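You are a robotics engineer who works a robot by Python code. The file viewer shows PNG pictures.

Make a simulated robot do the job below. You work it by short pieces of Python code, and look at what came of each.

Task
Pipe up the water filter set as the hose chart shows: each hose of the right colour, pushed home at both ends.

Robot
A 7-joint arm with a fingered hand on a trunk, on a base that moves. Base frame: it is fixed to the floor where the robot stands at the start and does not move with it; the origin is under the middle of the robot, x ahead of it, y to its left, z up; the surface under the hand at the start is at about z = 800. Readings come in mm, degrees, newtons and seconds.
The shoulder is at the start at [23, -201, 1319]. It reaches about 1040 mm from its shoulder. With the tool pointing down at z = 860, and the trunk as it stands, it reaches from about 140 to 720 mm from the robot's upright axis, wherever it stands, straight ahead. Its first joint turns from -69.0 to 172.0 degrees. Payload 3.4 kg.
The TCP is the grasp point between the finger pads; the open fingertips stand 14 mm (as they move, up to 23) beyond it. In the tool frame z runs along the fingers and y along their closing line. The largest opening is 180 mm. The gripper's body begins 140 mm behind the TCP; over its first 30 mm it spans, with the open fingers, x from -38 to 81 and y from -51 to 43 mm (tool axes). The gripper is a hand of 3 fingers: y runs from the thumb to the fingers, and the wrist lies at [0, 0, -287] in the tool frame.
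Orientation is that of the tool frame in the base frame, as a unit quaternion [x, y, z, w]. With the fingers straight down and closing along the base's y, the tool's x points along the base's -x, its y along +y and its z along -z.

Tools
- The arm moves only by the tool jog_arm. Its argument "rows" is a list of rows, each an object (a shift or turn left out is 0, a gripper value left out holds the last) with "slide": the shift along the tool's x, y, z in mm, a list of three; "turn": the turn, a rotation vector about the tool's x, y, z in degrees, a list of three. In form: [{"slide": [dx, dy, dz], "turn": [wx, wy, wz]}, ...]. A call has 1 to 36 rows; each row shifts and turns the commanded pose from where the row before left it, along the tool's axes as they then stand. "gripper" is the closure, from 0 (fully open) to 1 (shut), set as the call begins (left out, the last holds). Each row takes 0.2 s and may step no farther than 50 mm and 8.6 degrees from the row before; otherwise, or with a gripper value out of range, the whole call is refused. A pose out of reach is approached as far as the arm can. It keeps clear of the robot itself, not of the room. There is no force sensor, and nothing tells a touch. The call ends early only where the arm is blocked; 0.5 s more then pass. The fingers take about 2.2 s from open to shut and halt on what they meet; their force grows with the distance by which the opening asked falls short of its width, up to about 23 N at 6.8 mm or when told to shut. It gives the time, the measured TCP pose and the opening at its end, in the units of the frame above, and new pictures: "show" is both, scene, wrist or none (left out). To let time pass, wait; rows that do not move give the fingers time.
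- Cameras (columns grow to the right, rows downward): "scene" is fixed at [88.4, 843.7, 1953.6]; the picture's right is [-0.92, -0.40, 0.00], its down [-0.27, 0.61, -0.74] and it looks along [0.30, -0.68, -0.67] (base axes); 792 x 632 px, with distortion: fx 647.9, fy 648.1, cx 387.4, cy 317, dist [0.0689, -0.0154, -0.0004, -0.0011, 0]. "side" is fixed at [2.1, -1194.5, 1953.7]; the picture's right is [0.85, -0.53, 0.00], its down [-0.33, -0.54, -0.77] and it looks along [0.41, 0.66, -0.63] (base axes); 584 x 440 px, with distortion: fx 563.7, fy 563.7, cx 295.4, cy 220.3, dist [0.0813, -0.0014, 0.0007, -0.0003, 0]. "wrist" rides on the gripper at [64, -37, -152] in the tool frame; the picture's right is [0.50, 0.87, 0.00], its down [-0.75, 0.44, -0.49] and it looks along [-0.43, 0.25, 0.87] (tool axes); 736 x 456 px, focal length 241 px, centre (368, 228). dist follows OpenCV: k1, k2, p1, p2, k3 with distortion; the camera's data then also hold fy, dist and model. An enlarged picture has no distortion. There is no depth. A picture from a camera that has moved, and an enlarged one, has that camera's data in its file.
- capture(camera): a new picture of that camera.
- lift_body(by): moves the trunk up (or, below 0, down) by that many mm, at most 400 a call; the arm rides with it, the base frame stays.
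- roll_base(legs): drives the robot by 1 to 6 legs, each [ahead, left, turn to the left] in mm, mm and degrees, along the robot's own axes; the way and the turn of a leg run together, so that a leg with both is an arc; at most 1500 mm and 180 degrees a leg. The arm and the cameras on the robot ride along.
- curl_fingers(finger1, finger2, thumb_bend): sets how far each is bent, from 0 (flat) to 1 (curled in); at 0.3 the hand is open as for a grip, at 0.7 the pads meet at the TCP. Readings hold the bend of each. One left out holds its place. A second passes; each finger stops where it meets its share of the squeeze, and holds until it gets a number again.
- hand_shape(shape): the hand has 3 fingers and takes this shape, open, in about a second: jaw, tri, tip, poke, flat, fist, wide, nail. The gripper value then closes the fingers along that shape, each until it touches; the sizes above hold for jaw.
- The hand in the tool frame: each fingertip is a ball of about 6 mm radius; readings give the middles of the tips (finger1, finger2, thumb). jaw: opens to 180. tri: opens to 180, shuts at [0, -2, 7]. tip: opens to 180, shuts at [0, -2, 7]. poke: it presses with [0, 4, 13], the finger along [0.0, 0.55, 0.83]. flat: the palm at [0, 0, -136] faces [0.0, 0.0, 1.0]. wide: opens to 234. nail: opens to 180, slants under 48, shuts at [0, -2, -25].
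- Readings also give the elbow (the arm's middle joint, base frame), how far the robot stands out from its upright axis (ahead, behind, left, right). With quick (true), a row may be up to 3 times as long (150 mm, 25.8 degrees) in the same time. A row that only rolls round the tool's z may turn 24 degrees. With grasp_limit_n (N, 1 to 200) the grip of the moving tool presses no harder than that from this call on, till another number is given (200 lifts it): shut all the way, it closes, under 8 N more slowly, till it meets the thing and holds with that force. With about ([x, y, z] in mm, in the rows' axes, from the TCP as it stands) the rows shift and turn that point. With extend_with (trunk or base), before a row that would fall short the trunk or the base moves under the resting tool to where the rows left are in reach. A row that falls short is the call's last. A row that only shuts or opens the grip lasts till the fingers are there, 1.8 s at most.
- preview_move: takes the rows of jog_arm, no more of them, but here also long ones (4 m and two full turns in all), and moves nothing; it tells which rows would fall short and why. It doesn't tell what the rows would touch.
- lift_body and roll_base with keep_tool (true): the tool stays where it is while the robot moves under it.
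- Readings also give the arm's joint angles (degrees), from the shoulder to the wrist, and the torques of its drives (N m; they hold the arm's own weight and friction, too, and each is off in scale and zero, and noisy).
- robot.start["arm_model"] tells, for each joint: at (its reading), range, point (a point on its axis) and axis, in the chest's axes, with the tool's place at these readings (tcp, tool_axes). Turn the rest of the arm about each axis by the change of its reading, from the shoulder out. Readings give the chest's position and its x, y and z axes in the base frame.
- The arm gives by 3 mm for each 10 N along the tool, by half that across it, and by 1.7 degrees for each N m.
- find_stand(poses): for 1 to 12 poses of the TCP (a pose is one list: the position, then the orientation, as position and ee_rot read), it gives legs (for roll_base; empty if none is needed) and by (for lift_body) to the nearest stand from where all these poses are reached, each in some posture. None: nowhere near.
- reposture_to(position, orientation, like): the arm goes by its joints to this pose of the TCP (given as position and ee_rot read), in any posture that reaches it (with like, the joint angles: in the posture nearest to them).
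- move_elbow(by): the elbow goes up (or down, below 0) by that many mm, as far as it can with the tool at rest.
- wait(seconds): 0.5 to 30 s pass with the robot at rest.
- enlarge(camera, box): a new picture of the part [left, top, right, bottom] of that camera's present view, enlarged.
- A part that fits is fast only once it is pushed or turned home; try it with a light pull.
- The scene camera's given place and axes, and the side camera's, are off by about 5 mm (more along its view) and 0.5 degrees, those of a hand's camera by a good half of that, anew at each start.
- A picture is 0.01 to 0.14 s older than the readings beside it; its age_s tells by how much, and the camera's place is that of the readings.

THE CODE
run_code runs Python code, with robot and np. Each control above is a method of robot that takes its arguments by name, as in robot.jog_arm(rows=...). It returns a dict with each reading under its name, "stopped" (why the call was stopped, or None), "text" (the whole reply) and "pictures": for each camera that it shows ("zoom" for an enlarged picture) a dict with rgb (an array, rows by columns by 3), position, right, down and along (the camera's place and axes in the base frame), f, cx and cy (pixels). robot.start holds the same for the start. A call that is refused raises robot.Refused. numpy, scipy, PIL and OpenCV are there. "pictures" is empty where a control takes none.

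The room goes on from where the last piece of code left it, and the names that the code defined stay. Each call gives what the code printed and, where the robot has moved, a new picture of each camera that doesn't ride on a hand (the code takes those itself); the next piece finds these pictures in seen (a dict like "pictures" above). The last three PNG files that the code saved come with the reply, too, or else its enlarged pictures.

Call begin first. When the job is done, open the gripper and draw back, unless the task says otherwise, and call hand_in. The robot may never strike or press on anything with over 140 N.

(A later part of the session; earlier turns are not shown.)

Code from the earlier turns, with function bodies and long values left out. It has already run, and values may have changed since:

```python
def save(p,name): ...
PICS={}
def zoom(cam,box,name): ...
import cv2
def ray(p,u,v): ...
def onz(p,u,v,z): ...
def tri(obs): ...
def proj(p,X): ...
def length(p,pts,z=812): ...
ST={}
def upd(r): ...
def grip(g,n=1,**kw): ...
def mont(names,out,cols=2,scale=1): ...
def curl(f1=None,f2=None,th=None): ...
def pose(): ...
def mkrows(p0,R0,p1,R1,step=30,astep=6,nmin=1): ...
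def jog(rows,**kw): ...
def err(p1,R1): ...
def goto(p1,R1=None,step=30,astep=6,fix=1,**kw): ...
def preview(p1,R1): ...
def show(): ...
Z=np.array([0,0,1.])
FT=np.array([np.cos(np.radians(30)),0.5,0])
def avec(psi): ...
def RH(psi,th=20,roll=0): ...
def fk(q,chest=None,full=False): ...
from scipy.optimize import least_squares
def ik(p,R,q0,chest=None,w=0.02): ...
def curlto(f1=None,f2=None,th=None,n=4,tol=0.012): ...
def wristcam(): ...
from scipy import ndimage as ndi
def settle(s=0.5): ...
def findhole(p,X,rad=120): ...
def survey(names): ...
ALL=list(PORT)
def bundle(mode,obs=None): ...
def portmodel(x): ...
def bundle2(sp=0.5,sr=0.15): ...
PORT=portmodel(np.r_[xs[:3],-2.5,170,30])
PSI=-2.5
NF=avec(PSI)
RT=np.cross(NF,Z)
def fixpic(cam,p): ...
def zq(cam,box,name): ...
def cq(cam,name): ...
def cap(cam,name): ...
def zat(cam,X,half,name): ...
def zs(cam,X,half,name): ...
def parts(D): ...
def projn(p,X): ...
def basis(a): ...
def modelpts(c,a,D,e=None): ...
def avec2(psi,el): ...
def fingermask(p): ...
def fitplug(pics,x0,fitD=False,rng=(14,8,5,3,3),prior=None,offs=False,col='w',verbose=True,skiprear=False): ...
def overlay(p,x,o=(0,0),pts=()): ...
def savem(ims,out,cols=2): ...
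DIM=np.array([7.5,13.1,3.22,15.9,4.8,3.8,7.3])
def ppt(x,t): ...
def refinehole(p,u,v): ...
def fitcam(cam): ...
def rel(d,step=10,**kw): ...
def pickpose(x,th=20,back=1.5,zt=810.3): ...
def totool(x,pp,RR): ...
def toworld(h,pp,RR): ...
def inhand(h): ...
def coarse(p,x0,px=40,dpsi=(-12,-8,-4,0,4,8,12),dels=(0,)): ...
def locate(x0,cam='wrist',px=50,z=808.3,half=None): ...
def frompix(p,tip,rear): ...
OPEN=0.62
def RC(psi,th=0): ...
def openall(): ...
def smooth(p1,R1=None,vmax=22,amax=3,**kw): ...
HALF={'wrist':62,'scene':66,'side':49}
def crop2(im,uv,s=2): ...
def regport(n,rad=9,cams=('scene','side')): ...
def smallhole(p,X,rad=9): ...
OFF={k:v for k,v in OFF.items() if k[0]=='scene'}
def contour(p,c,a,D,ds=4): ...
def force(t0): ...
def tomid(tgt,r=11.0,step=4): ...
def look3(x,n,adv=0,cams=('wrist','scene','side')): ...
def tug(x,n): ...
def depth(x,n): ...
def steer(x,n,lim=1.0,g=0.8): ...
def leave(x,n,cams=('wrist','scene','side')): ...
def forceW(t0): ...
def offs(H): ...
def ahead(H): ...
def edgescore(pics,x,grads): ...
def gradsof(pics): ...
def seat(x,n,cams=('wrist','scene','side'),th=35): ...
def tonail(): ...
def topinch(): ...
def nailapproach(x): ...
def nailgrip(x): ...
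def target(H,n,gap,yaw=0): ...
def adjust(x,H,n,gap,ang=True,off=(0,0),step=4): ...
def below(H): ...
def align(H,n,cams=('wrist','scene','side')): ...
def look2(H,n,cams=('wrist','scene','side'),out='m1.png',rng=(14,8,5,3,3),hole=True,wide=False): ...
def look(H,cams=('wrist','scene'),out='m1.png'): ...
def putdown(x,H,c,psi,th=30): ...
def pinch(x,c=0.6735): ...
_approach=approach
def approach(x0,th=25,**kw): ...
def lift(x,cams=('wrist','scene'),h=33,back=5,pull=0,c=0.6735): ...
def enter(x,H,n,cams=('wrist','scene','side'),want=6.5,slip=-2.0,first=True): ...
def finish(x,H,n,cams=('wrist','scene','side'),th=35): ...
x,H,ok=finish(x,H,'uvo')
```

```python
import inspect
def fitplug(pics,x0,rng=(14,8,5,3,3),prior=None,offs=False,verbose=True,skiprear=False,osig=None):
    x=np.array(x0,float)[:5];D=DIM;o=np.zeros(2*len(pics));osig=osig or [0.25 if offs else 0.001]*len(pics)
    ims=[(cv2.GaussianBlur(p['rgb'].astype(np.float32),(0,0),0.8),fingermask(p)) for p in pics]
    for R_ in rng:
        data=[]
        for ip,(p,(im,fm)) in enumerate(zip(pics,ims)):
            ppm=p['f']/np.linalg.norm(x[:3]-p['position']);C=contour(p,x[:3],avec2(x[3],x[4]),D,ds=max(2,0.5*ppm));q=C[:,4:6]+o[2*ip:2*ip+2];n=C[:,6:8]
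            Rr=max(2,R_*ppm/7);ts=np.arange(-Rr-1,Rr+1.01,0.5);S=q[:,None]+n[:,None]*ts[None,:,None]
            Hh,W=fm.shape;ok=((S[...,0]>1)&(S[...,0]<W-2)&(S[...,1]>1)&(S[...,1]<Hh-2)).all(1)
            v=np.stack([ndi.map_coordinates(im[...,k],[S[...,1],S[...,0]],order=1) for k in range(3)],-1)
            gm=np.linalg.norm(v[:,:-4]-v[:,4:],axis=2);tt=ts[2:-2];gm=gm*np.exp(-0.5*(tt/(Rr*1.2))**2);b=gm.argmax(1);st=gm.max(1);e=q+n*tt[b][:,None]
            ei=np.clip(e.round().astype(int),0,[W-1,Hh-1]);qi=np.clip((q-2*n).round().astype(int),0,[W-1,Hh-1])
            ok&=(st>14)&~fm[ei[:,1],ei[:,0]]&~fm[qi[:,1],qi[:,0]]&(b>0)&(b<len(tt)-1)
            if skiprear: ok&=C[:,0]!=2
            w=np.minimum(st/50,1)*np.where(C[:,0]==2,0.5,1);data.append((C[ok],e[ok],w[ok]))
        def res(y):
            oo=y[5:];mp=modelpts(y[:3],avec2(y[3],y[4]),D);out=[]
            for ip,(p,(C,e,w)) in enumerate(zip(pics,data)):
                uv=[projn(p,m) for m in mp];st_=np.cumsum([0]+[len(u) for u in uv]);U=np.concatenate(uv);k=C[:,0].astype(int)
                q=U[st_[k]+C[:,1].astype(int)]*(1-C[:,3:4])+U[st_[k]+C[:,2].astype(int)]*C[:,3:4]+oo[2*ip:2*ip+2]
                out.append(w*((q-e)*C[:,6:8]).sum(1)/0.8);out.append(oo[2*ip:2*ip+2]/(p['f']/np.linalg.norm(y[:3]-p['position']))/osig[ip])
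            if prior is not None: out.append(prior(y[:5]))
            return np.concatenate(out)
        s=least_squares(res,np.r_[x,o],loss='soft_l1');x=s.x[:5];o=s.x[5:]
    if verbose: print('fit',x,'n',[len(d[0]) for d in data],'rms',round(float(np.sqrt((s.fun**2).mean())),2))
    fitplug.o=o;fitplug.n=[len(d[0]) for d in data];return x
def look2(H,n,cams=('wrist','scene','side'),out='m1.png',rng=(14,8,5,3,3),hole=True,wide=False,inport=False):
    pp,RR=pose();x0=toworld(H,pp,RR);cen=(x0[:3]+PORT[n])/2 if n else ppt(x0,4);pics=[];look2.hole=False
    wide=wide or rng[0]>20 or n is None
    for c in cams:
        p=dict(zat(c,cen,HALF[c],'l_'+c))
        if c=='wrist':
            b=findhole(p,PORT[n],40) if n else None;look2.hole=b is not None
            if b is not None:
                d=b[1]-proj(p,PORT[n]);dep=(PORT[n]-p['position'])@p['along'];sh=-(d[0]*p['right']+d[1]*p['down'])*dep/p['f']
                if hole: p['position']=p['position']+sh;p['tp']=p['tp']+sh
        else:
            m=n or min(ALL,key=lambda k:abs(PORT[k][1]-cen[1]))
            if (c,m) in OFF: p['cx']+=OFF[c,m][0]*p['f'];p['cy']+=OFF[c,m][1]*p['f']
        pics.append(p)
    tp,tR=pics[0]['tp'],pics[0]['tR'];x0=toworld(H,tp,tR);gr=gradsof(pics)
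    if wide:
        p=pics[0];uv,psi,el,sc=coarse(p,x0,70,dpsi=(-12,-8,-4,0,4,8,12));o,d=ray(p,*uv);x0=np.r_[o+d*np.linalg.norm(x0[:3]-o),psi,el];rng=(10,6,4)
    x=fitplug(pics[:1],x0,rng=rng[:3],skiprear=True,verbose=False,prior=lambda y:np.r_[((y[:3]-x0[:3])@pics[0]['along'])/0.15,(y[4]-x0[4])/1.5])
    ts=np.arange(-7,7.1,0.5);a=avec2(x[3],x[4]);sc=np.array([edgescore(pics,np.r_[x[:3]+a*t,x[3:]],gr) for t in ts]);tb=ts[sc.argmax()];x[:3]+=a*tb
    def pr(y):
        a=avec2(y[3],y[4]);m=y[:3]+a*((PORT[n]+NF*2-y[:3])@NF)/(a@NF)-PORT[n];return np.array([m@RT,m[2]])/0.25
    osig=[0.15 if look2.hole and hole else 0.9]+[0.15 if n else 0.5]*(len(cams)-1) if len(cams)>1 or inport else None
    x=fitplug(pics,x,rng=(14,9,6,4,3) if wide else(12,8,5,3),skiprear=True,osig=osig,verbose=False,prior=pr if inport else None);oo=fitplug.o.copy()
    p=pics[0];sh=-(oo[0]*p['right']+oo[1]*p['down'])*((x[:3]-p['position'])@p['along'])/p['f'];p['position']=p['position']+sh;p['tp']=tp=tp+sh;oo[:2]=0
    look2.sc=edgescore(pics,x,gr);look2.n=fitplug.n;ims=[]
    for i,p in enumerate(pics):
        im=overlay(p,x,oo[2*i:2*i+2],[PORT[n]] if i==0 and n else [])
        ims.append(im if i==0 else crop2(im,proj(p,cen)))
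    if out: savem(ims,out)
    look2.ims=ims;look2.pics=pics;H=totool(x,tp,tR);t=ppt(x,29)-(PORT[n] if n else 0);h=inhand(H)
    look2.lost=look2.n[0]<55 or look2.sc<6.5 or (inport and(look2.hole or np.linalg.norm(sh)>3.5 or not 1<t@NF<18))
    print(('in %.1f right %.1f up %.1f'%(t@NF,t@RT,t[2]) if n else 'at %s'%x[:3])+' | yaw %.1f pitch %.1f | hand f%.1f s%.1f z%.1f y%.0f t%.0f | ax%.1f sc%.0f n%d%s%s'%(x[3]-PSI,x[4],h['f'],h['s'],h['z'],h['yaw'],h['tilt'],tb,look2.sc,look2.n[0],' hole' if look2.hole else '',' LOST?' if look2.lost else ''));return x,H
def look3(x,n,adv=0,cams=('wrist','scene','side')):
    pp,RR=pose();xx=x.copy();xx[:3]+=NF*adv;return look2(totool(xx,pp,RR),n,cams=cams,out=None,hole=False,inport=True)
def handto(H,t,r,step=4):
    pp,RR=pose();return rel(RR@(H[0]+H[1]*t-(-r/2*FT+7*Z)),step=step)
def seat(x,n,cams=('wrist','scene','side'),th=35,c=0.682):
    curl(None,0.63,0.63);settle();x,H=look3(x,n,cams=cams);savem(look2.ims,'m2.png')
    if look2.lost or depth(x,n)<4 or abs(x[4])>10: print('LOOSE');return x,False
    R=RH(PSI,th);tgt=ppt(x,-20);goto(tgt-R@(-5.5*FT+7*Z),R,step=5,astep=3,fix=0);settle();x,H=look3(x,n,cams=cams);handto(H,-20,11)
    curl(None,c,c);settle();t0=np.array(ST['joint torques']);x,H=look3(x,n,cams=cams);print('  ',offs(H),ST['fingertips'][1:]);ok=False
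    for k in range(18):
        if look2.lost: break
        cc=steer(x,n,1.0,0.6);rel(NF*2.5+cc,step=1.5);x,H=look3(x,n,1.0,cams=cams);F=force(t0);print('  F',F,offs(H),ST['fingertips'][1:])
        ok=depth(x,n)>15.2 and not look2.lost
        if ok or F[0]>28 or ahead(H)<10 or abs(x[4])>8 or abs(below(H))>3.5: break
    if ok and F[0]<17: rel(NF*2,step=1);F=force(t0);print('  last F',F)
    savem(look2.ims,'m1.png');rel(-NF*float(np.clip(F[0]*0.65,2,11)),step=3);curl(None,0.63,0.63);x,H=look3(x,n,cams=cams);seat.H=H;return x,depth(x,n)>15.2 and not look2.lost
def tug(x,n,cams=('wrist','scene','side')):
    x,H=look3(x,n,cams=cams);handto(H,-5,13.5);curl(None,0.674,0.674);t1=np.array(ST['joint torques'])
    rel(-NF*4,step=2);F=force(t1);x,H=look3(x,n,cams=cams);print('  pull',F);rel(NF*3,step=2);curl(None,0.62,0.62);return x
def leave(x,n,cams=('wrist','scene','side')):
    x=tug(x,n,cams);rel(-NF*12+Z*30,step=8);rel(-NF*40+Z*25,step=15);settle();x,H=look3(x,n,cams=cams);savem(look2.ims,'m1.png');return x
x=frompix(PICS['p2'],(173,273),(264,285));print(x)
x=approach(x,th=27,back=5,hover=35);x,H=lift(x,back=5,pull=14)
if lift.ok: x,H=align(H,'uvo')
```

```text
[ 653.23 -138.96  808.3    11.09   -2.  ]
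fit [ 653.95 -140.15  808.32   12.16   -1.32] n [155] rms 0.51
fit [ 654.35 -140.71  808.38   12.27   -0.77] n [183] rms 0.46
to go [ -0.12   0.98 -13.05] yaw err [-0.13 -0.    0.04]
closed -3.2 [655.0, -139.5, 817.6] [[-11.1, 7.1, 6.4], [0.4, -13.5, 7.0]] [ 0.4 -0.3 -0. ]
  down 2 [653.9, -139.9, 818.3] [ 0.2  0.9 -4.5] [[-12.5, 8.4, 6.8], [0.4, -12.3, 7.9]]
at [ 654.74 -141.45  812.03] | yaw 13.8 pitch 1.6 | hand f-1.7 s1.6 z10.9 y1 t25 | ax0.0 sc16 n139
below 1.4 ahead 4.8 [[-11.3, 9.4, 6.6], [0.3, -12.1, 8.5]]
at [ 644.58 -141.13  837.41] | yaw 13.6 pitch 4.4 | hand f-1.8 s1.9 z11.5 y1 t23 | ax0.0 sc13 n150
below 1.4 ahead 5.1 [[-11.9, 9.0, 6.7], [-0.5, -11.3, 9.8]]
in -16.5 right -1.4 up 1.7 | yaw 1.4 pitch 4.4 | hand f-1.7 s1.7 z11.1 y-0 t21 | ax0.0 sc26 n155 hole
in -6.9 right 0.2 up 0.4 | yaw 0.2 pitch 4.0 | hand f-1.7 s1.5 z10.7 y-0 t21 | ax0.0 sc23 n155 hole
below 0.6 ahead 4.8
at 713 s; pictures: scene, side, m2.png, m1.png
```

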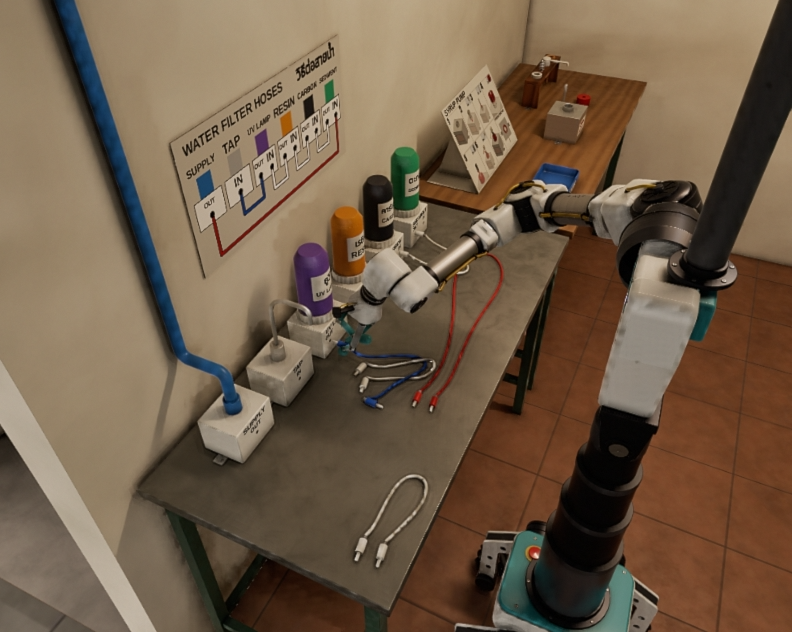

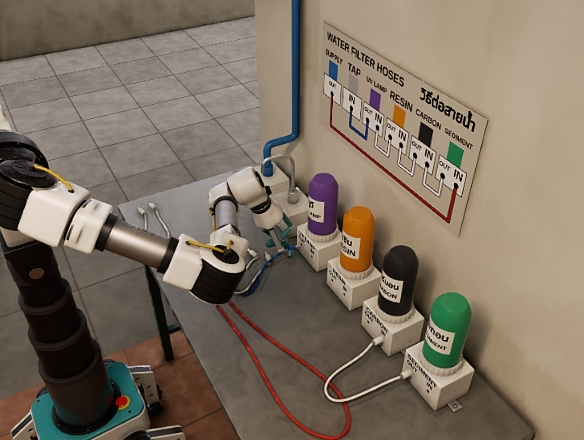

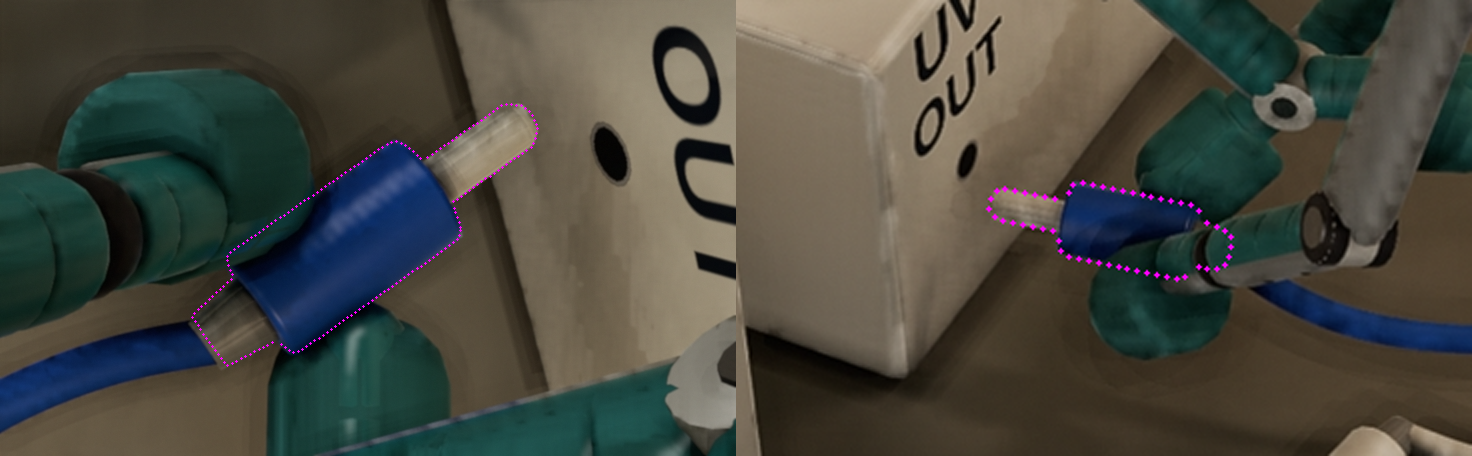

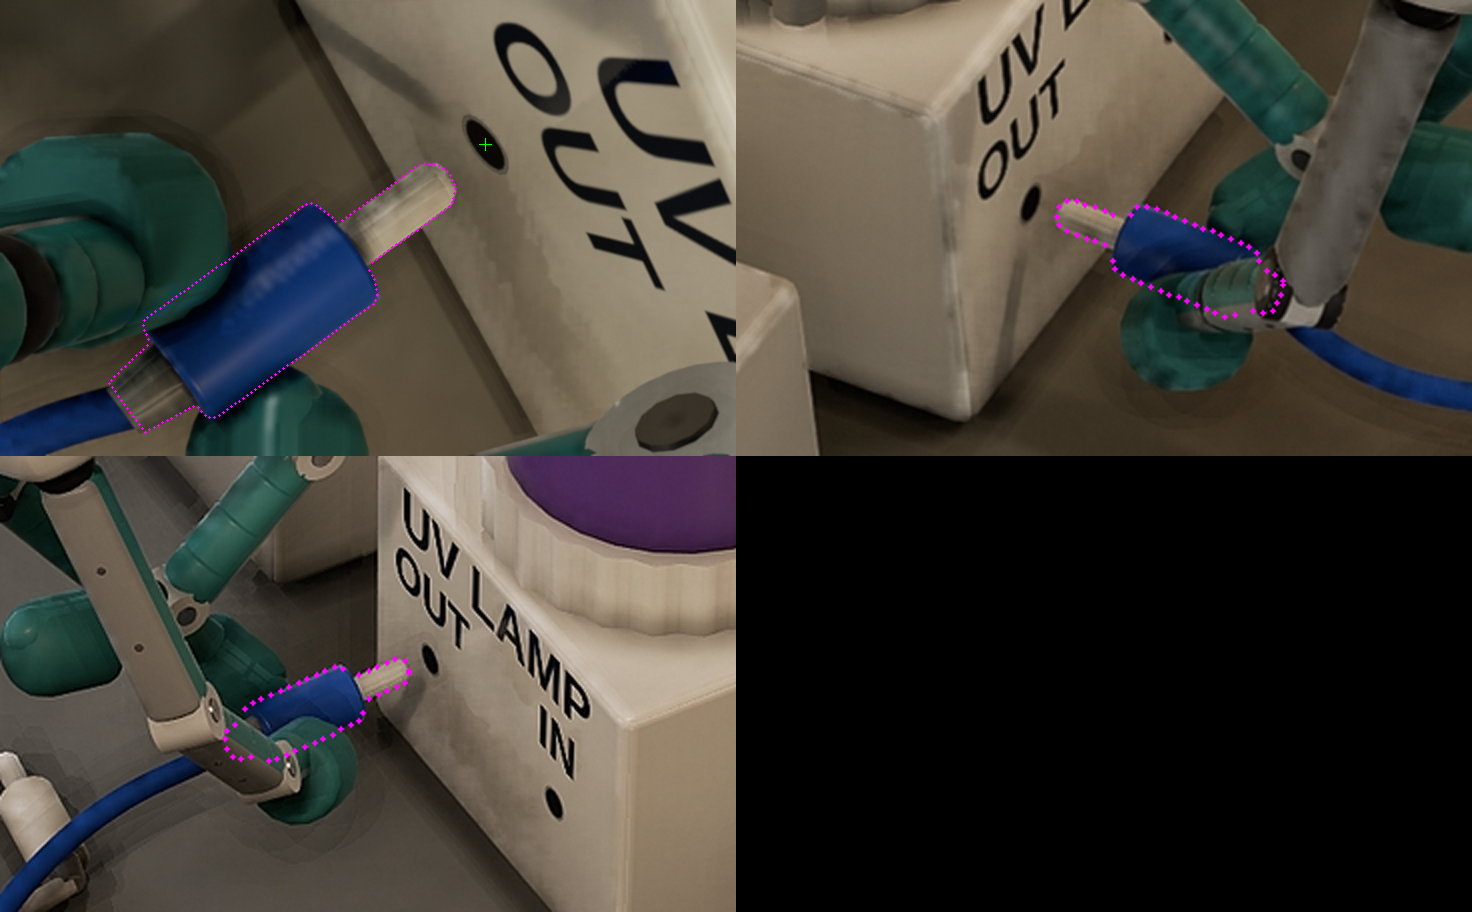

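```python
def enter(x,H,n,cams=('wrist','scene','side'),want=8.5,slip=-1.5,first=True):
    if first:
        enter.t0=np.array(ST['joint torques'])
        adjust(x,H,n,-3,ang=False,step=2);x,H=look2(H,n,cams=cams,out=None,hole=False);print('  F',force(enter.t0),offs(H))
        t=ppt(x,29)-PORT[n]
        if look2.lost or depth(x,n)<1.0 or abs(x[4])>12 or abs(x[3]-PSI)>9 or np.hypot(t@RT,t[2])>2.5: print('NOT ENTERED');savem(look2.ims,'m1.png');return x,H,False
    for k in range(10):
        c=steer(x,n,2.0,0.7);rel(NF*(2.5 if np.linalg.norm(c)<1.3 else 1.0)+c,step=1.5);x,H=look3(x,n,0.8,cams=cams);F=force(enter.t0);print('  F',F,offs(H))
        if depth(x,n)>want or abs(x[4])>12 or abs(x[3]-PSI)>9 or ahead(H)<slip or below(H)>4 or look2.lost: break
    savem(look2.ims,'m1.png');return x,H,depth(x,n)>5.0 and abs(x[4])<7 and not look2.lost
x,H,ok=enter(x,H,'uvo')
if ok: print('-- seat');x,ok=seat(x,'uvo')
print(ok)
```

```text
in 3.4 right -0.3 up -0.1 | yaw -0.2 pitch 4.1 | hand f-0.9 s1.5 z10.8 y-0 t21 | ax-1.0 sc14 n117
  F [ 0.9 -0.6 -0.2] below 0.1 ahead 5.8
in 3.9 right 0.0 up 0.1 | yaw 0.3 pitch 2.7 | hand f-1.8 s1.3 z10.7 y-1 t22 | ax-1.0 sc20 n120
  F [ 0.2 -0.1  1.4] below 0.0 ahead 4.9
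in 4.9 right 0.1 up 0.1 | yaw -1.4 pitch 2.5 | hand f-2.8 s1.2 z10.5 y1 t22 | ax-0.5 sc24 n122
  F [ 2.5 -0.1  0.8] below 0.3 ahead 4.0
in 5.6 right 0.0 up 0.1 | yaw -1.3 pitch 1.7 | hand f-4.4 s1.2 z10.5 y1 t23 | ax0.0 sc21 n114
  F [ 3.8 -0.   0.9] below 0.8 ahead 2.8
in 5.8 right 0.0 up 0.1 | yaw 0.2 pitch 1.4 | hand f-5.7 s1.3 z10.8 y-0 t23 | ax0.0 sc19 n113
  F [ 5.4 -0.2 -0. ] below 1.2 ahead 2.1
in 6.4 right -0.1 up 0.1 | yaw -0.3 pitch 3.0 | hand f-8.8 s1.1 z10.6 y0 t22 | ax-0.5 sc20 n101
  F [ 3.9 -0.1 -0. ] below 2.1 ahead -0.9
in 5.8 right 0.1 up -0.4 | yaw -1.1 pitch 0.7 | hand f-10.8 s0.8 z9.4 y1 t24 | ax0.0 sc14 n78
  F [ 3.6 -0.2 -0.1] below 2.6 ahead -3.4
-- seat
in 6.3 right -0.0 up 0.1 | yaw 0.9 pitch 3.9 | hand f-13.2 s1.3 z9.5 y-1 t21 | ax-1.0 sc24 n146
in 6.6 right 0.6 up -0.9 | yaw 1.1 pitch 3.1 | hand f12.0 s0.5 z18.6 y-2 t32 | ax0.0 sc23 n148
in 6.5 right 0.4 up -0.6 | yaw 1.6 pitch 3.1 | hand f11.0 s-0.5 z17.0 y-2 t32 | ax0.0 sc19 n141
   below -0.1 ahead 19.2 [[-9.9, 5.7, 7.1], [-0.1, -10.1, 6.8]]
in 6.2 right 0.2 up -0.3 | yaw 0.7 pitch 2.9 | hand f9.1 s-0.2 z15.8 y-1 t32 | ax0.0 sc16 n136
  F [ 2.6 -0.2  0.2] below -0.7 ahead 17.1 [[-9.9, 4.4, 8.0], [-0.1, -10.1, 6.8]]
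in 6.5 right 0.4 up -0.6 | yaw -0.0 pitch 2.3 | hand f8.0 s-0.5 z15.3 y-0 t32 | ax0.0 sc16 n132
  F [ 4.9 -0.3 -0.9] below -1.0 ahead 16.2 [[-10.5, 5.9, 7.7], [-0.6, -11.6, 7.3]]
in 9.7 right 0.4 up -0.0 | yaw -0.6 pitch 0.7 | hand f8.7 s-0.2 z14.7 y0 t34 | ax0.5 sc15 n115
  F [3.5 0.1 0.8] below -1.8 ahead 16.9 [[-9.9, 4.5, 6.2], [-0.6, -11.6, 7.3]]
in 10.6 right -0.0 up -0.4 | yaw 0.7 pitch 0.1 | hand f9.1 s0.5 z15.4 y-1 t34 | ax0.0 sc15 n110
  F [ 7.2 -0.7 -0.1] below -1.1 ahead 15.6 [[-9.2, 7.0, 6.5], [0.6, -9.7, 8.3]]
in 11.0 right 0.1 up -0.2 | yaw 0.9 pitch -0.2 | hand f6.8 s0.9 z14.1 y-2 t35 | ax0.0 sc15 n107
  F [ 6.5 -0.6  0. ] below -3.0 ahead 15.1 [[-12.8, 6.0, 7.2], [-0.8, -12.0, 8.7]]
in 12.4 right 0.5 up -0.2 | yaw 3.9 pitch 3.2 | hand f6.3 s1.9 z14.2 y-5 t31 | ax0.0 sc16 n103
  F [ 9.  -0.5  1.1] below -0.6 ahead 14.6 [[-12.1, 6.3, 7.8], [-0.5, -10.9, 6.5]]
in 12.2 right -0.2 up 0.4 | yaw 3.3 pitch 1.7 | hand f4.6 s1.6 z11.4 y-4 t33 | ax0.0 sc15 n84
  F [ 7.  -0.2  1.8] below -1.4 ahead 9.6 [[-9.1, 10.2, 7.6], [-0.4, -10.7, 7.1]]
in 11.3 right 0.1 up -0.4 | yaw 0.7 pitch -1.0 | hand f4.2 s1.0 z12.4 y-1 t36 | ax0.0 sc23 n131
False
at 734 s; pictures: scene, side, m2.png, m1.png
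```

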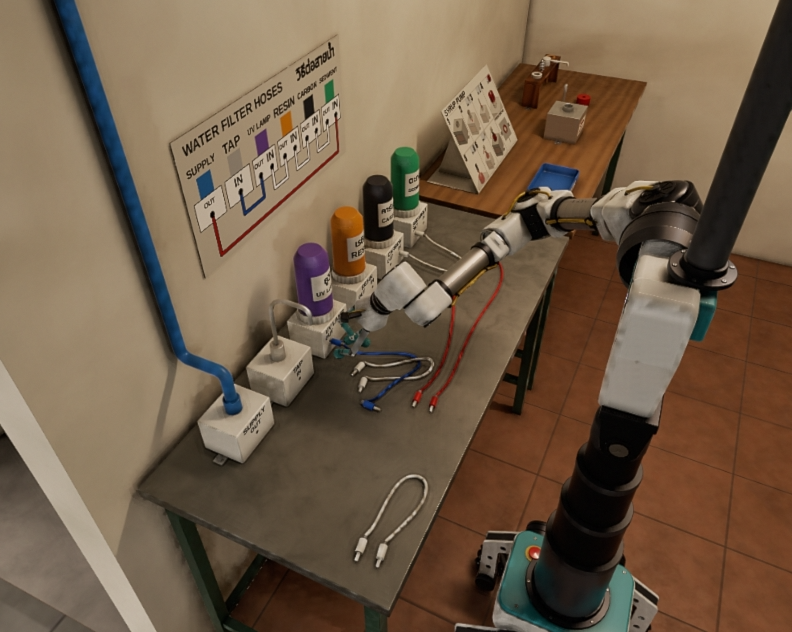

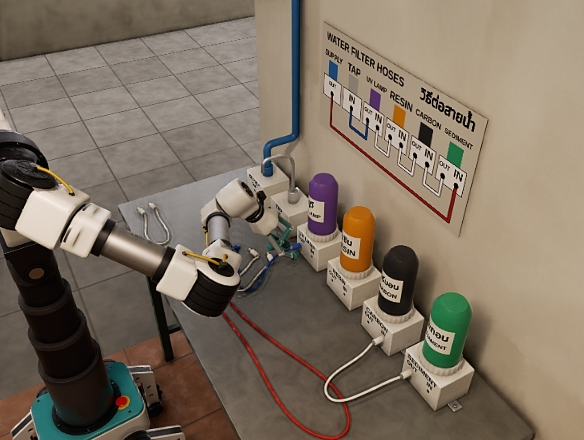

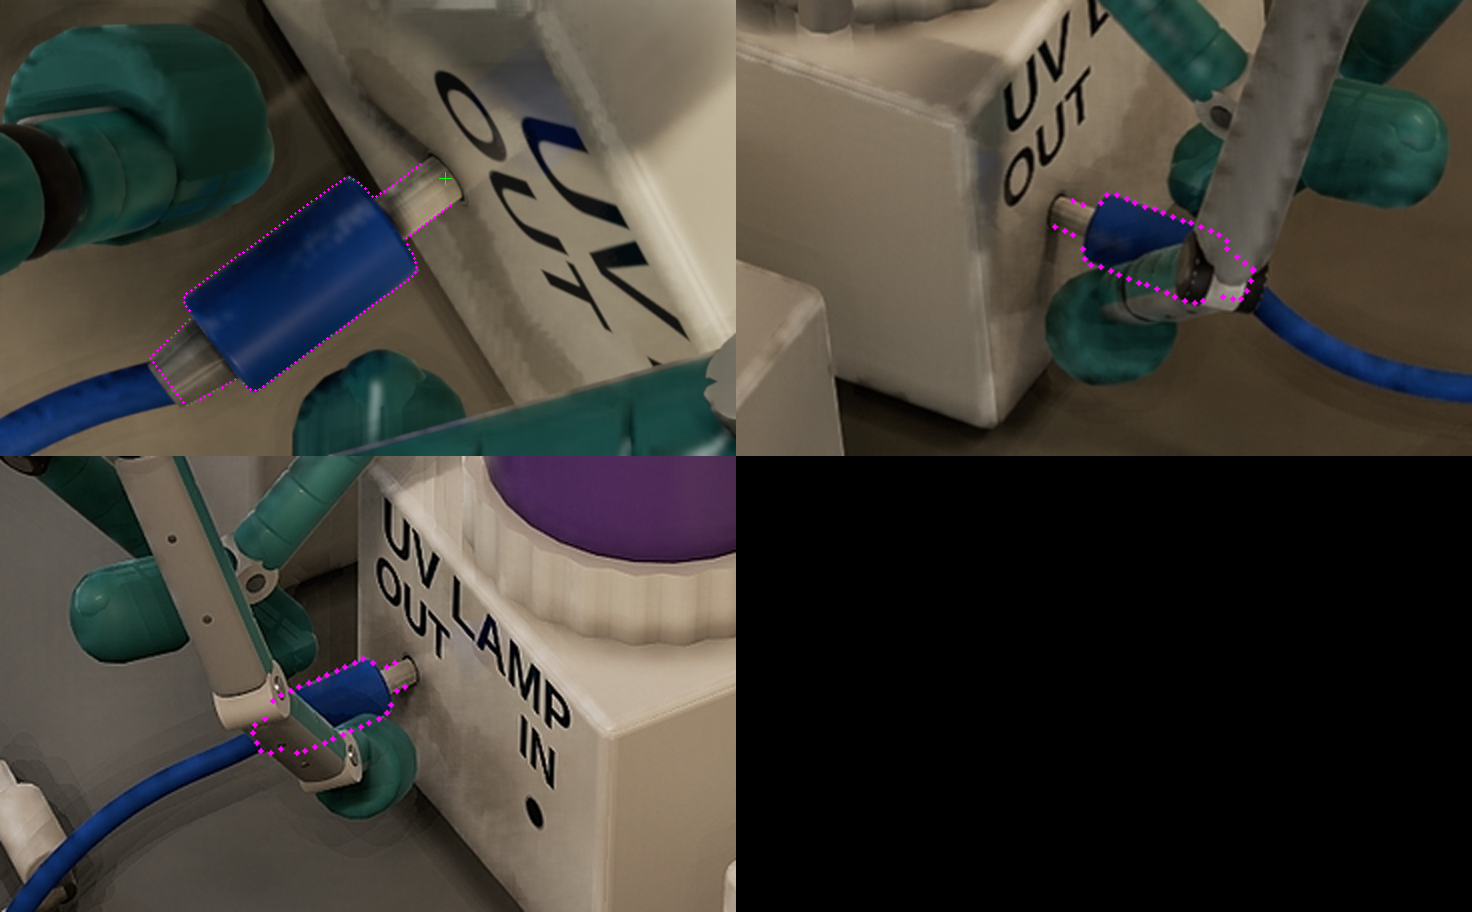

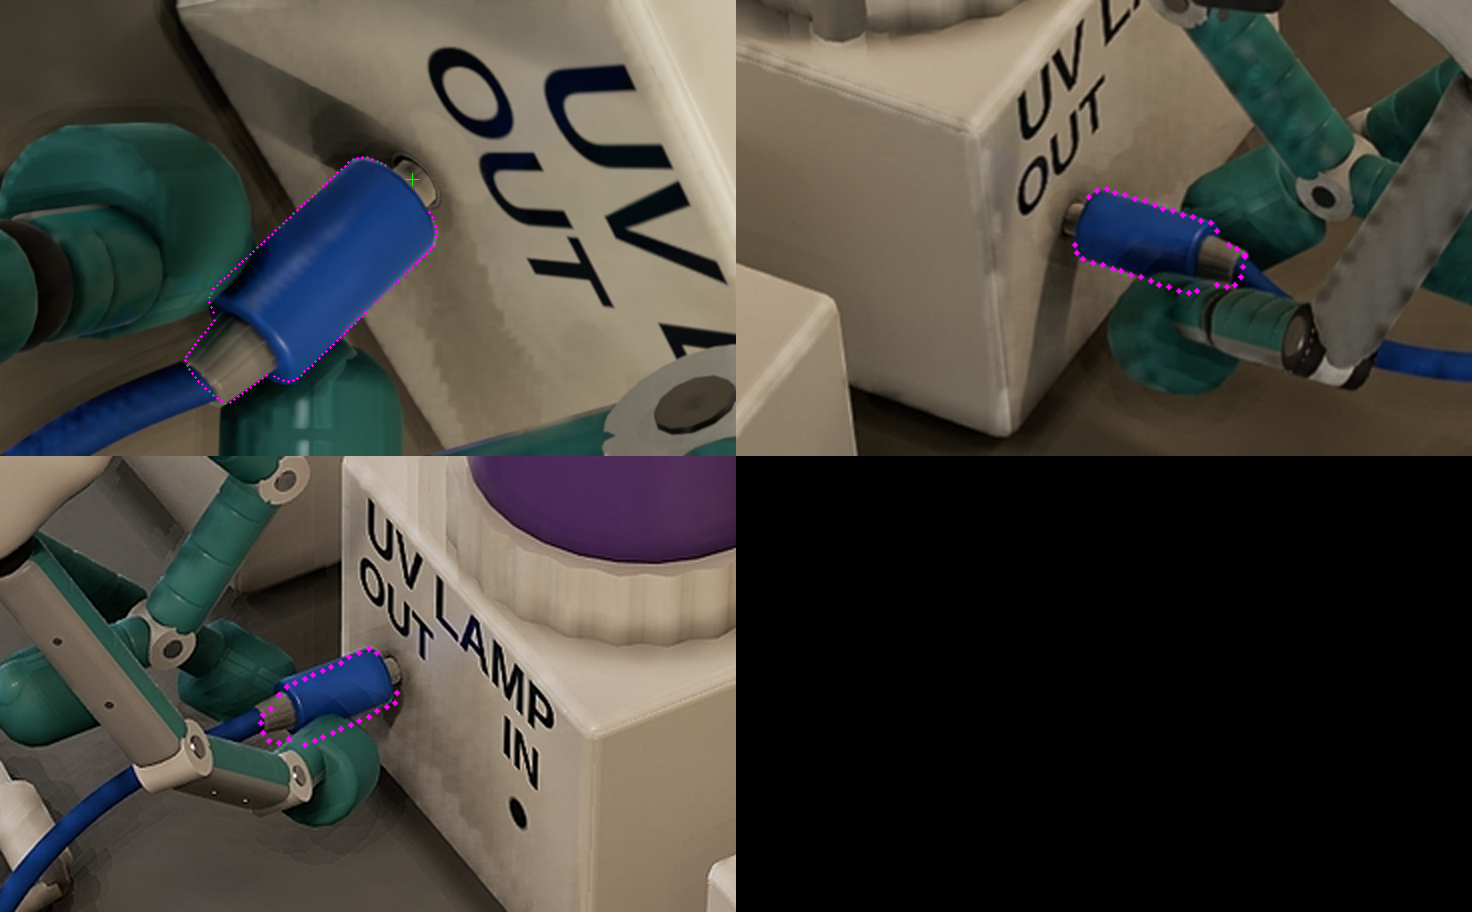

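```python
def push(x,n,cams,c,until,up=0.0,fmax=28):
    x,H=look3(x,n,cams=cams);pp,RR=pose();rel(RR@(H[0]-H[1]*20-(-5*FT+7*Z))+Z*up,step=4)
    curl(None,c,c);settle();t0=np.array(ST['joint torques']);x,H=look3(x,n,cams=cams);print('  ',offs(H),ST['fingertips'][1:]);F=np.zeros(3)
    for k in range(16):
        if look2.lost: break
        cc=steer(x,n,1.0,0.6)+Z*(0.5 if below(H)<-1.2 else -0.5 if below(H)>2 else 0);rel(NF*2.5+cc,step=1.5);x,H=look3(x,n,1.0,cams=cams);F=force(t0);print('  F',F,offs(H),ST['fingertips'][1:])
        if depth(x,n)>until or F[0]>fmax or ahead(H)<11 or abs(x[4])>8 or abs(below(H))>4: break
    if until>15 and depth(x,n)>until and F[0]<15: rel(NF*2,step=1);F=force(t0);print('  last F',F)
    savem(look2.ims,'m1.png');rel(-NF*float(np.clip(F[0]*0.65,2,11)),step=3);curl(None,0.635,0.635);x,H=look3(x,n,cams=cams);return x
def seat(x,n,cams=('wrist','scene','side'),th=35):
    curl(None,0.63,0.63);settle();x,H=look3(x,n,cams=cams);savem(look2.ims,'m2.png')
    if look2.lost or depth(x,n)<4 or abs(x[4])>10: print('LOOSE');return x,False
    R=RH(PSI,th);tgt=ppt(x,-20);goto(tgt-R@(-5.5*FT+7*Z),R,step=5,astep=3,fix=0);settle()
    for k in range(4):
        if look2.lost or depth(x,n)>15.2: break
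        x=push(x,n,cams,0.682,9.3) if depth(x,n)<8.8 else push(x,n,cams,0.692,15.2,up=0.8)
    return x,depth(x,n)>15.2 and not look2.lost
CAMS=('wrist','scene','side')
x=push(x,'uvo',CAMS,0.692,15.2,up=0.8);print(depth(x,'uvo'))
```

```text
in 11.2 right 0.1 up -0.5 | yaw 0.7 pitch -1.1 | hand f4.2 s1.0 z12.4 y-1 t36 | ax0.0 sc23 n131
in 11.3 right -0.2 up -0.2 | yaw 1.7 pitch -0.8 | hand f12.0 s0.0 z20.2 y-2 t36 | ax0.0 sc17 n120
   below 0.7 ahead 20.5 [[-8.1, 6.3, 7.9], [-0.3, -8.7, 7.6]]
in 11.2 right 0.0 up -0.2 | yaw 0.6 pitch 0.2 | hand f11.4 s-0.3 z18.9 y-1 t34 | ax0.0 sc17 n119
  F [ 3.9 -0.6 -0.6] below 0.2 ahead 19.2 [[-7.5, 5.0, 8.0], [-0.3, -8.7, 7.6]]
in 11.7 right 0.0 up -0.0 | yaw 0.6 pitch 1.1 | hand f8.2 s0.4 z17.2 y-1 t34 | ax0.0 sc14 n105
  F [ 1.6 -0.3 -0.5] below 0.9 ahead 16.3 [[-8.7, 5.9, 7.9], [-0.3, -9.8, 6.9]]
in 11.7 right 0.1 up -0.4 | yaw -1.7 pitch 0.0 | hand f6.9 s-1.0 z17.5 y2 t35 | ax0.0 sc14 n104
  F [ 2.7 -1.4  0.8] below 1.5 ahead 16.7 [[-9.6, 3.2, 6.5], [0.2, -11.0, 7.0]]
in 12.4 right 0.1 up -0.4 | yaw -0.3 pitch -0.5 | hand f7.9 s0.9 z17.3 y0 t35 | ax0.0 sc14 n101
  F [8.2 0.2 1.3] below 0.7 ahead 16.7 [[-10.5, 5.5, 7.2], [0.1, -8.9, 7.2]]
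in 16.7 right 0.0 up -0.4 | yaw 0.2 pitch -0.5 | hand f8.6 s1.0 z17.4 y-1 t35 | ax0.5 sc14 n102
  F [ 8.8 -0.3 -0.8] below 0.5 ahead 16.4 [[-9.0, 6.0, 8.3], [0.0, -8.6, 7.0]]
  last F [ 9.6 -0.2 -0.4]
in 16.8 right 0.0 up -0.4 | yaw 0.4 pitch -0.6 | hand f7.8 s0.1 z18.0 y-1 t35 | ax0.0 sc23 n127
16.81041812780197
at 745 s; pictures: scene, side, m1.png
```

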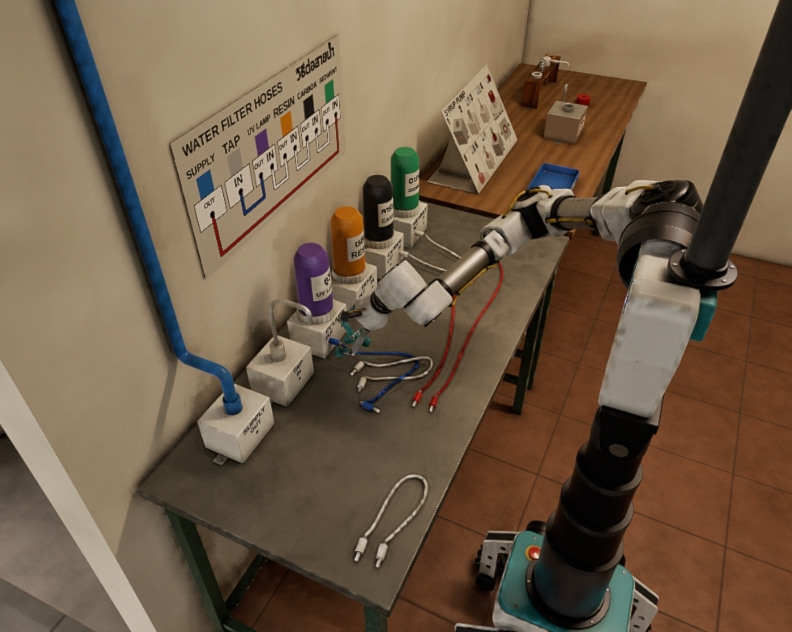

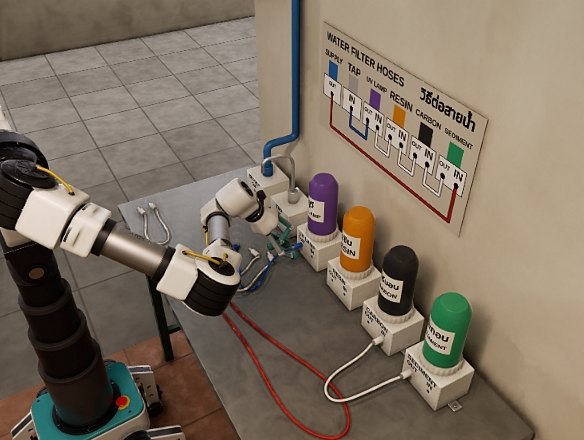

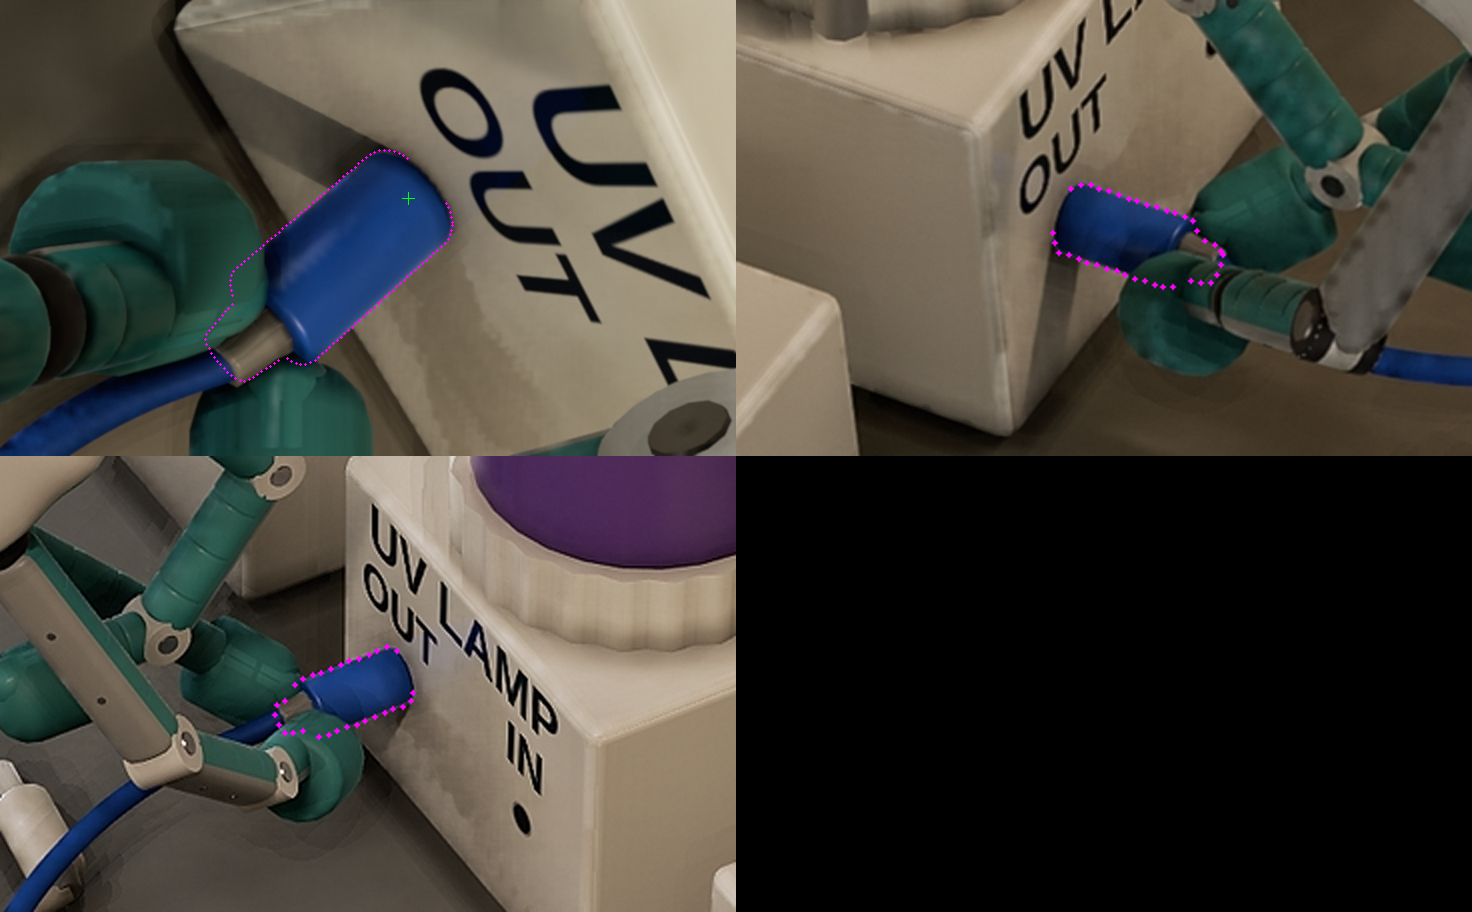

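```python
x=leave(x,'uvo')
print(pose())
zs('scene',[560,-150,808],85,'p2')
import inspect
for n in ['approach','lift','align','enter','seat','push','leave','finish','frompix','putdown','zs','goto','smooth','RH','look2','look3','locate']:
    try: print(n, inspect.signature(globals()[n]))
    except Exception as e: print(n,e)
```

```text
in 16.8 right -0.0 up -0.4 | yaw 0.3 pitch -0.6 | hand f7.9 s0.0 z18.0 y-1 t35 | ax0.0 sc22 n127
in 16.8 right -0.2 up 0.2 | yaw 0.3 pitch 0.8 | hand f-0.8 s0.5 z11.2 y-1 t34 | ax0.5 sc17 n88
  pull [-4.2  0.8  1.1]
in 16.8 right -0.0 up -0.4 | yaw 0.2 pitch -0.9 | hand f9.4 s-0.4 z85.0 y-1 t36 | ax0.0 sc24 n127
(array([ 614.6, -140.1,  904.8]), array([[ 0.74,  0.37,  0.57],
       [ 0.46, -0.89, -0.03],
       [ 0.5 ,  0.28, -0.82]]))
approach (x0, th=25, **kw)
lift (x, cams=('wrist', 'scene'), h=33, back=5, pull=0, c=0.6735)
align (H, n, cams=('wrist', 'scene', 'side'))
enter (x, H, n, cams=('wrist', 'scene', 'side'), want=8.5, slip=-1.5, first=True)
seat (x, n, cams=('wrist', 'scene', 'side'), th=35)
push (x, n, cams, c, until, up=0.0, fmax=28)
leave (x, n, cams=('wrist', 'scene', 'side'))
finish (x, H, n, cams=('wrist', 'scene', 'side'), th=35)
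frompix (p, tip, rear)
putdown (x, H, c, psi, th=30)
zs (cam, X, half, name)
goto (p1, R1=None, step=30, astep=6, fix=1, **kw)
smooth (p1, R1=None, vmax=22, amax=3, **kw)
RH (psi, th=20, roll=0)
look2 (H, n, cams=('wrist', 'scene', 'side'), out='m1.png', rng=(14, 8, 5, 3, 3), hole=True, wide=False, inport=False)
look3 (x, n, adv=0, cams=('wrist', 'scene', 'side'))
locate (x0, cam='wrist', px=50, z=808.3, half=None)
at 753 s; pictures: scene, side, m1.png, p2.png
```

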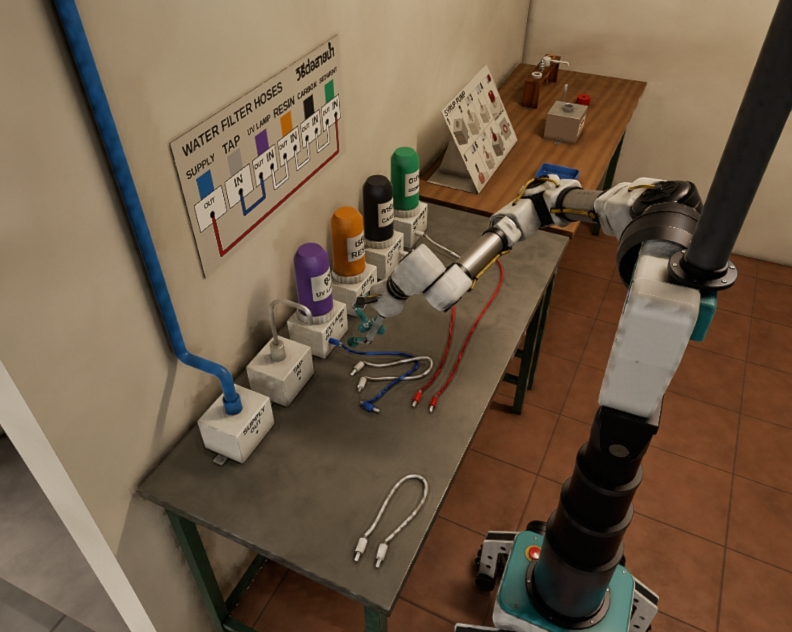

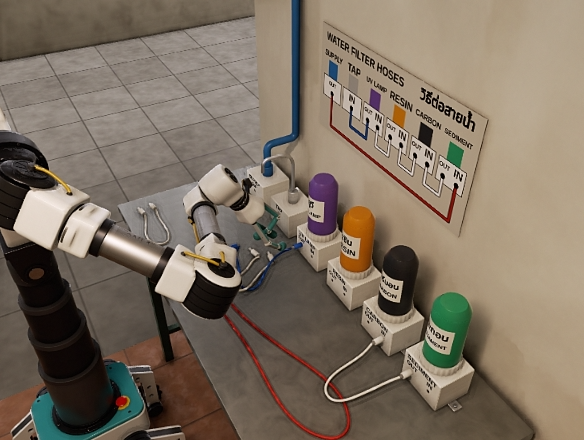

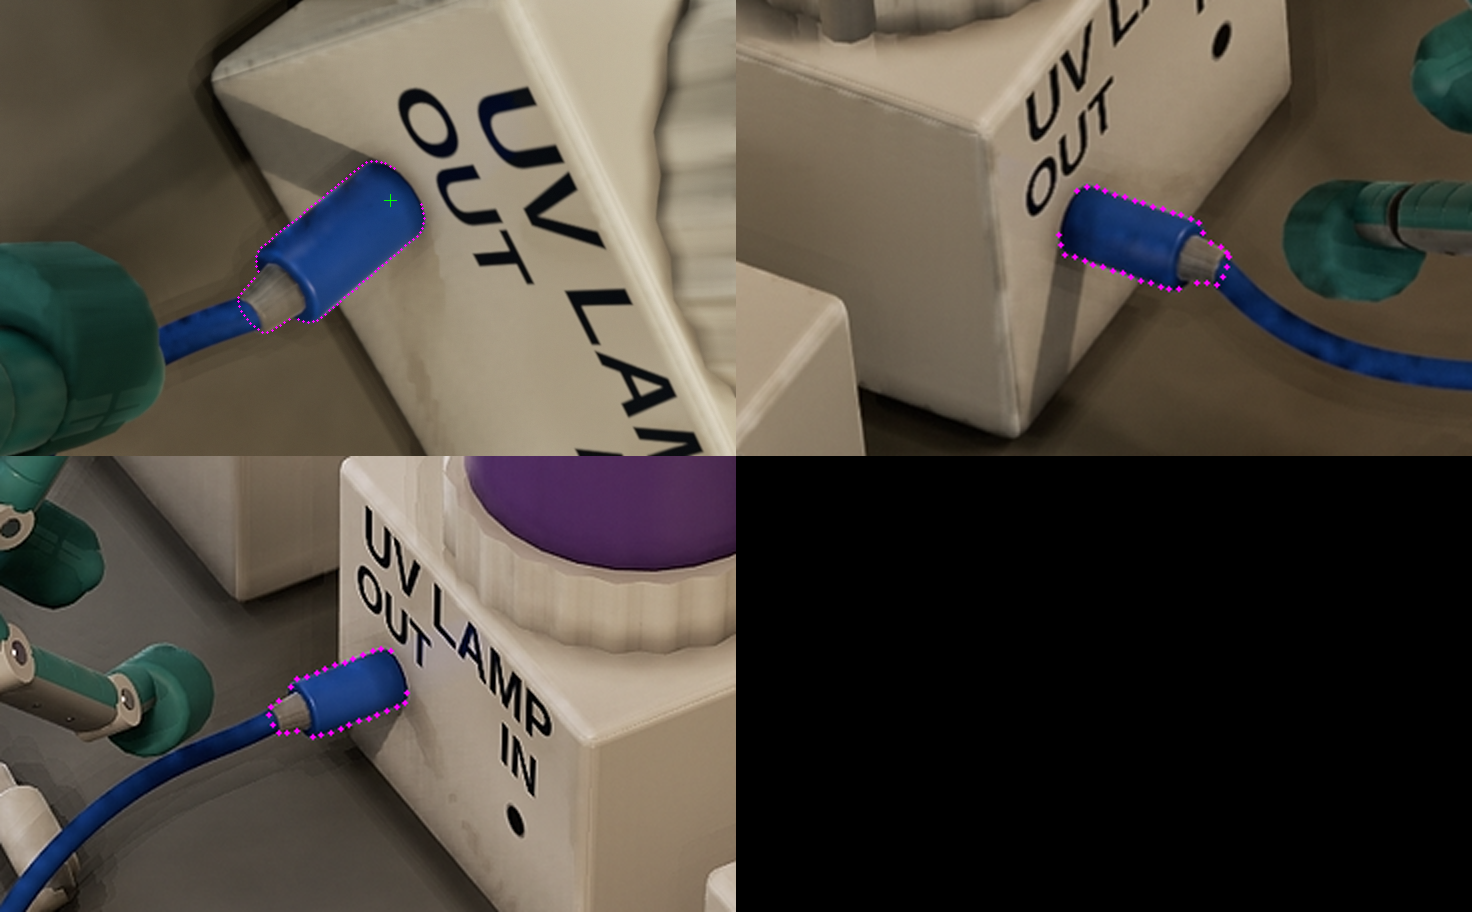

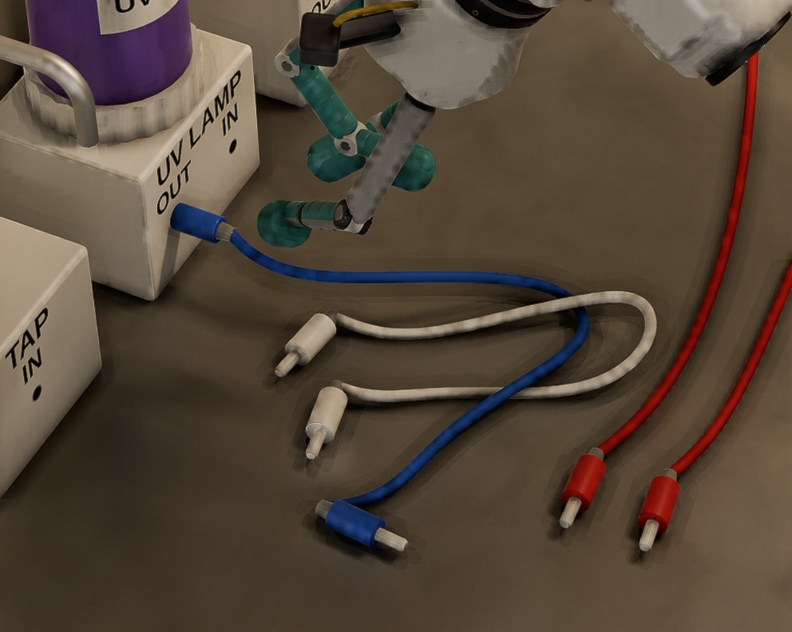

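```python
x=frompix(PICS['p2'],(279,373),(337,315))
print(x)
xw2=frompix(PICS['p2'],(312,456),(337,383)); print(xw2)
xb2=frompix(PICS['p2'],(405,546),(319,507)); print(xb2)
import dis
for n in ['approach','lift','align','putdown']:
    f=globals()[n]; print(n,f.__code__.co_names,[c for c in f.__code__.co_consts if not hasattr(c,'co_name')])
```

```text
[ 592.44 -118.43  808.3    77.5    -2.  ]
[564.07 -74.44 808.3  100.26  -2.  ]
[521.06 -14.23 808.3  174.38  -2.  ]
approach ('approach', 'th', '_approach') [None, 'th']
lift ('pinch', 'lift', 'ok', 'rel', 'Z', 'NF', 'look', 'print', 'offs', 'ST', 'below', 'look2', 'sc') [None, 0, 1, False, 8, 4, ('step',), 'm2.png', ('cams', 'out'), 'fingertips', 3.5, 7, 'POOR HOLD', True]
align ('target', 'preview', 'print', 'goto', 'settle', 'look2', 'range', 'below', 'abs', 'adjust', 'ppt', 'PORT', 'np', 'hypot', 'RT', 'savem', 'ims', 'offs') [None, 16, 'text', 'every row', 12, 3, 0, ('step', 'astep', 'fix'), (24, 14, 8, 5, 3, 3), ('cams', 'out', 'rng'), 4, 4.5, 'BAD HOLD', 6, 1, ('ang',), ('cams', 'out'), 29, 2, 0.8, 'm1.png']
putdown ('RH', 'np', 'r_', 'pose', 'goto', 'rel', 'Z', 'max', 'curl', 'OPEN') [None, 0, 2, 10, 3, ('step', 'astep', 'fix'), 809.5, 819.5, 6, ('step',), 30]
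at 753 s; pictures: none, as the robot has not moved
```

```python
curl(1.0,OPEN,OPEN)
goto(np.array([590,-125,900.]),RH(77,27))
x=approach(x,th=27,back=5,hover=35)
print(x)
```

```text
fit [ 594.52 -118.63  808.38   80.04   -0.66] n [183] rms 0.51
fit [ 595.61 -119.25  808.28   79.82   -0.97] n [193] rms 0.51
to go [ -0.1   -0.33 -14.27] yaw err [ 0.02  0.57 -0.4 ]
[ 595.61 -119.25  808.28   79.82   -0.97]
at 762 s; pictures: scene, side, 1384_zoom.png, 1387_zoom.png
```

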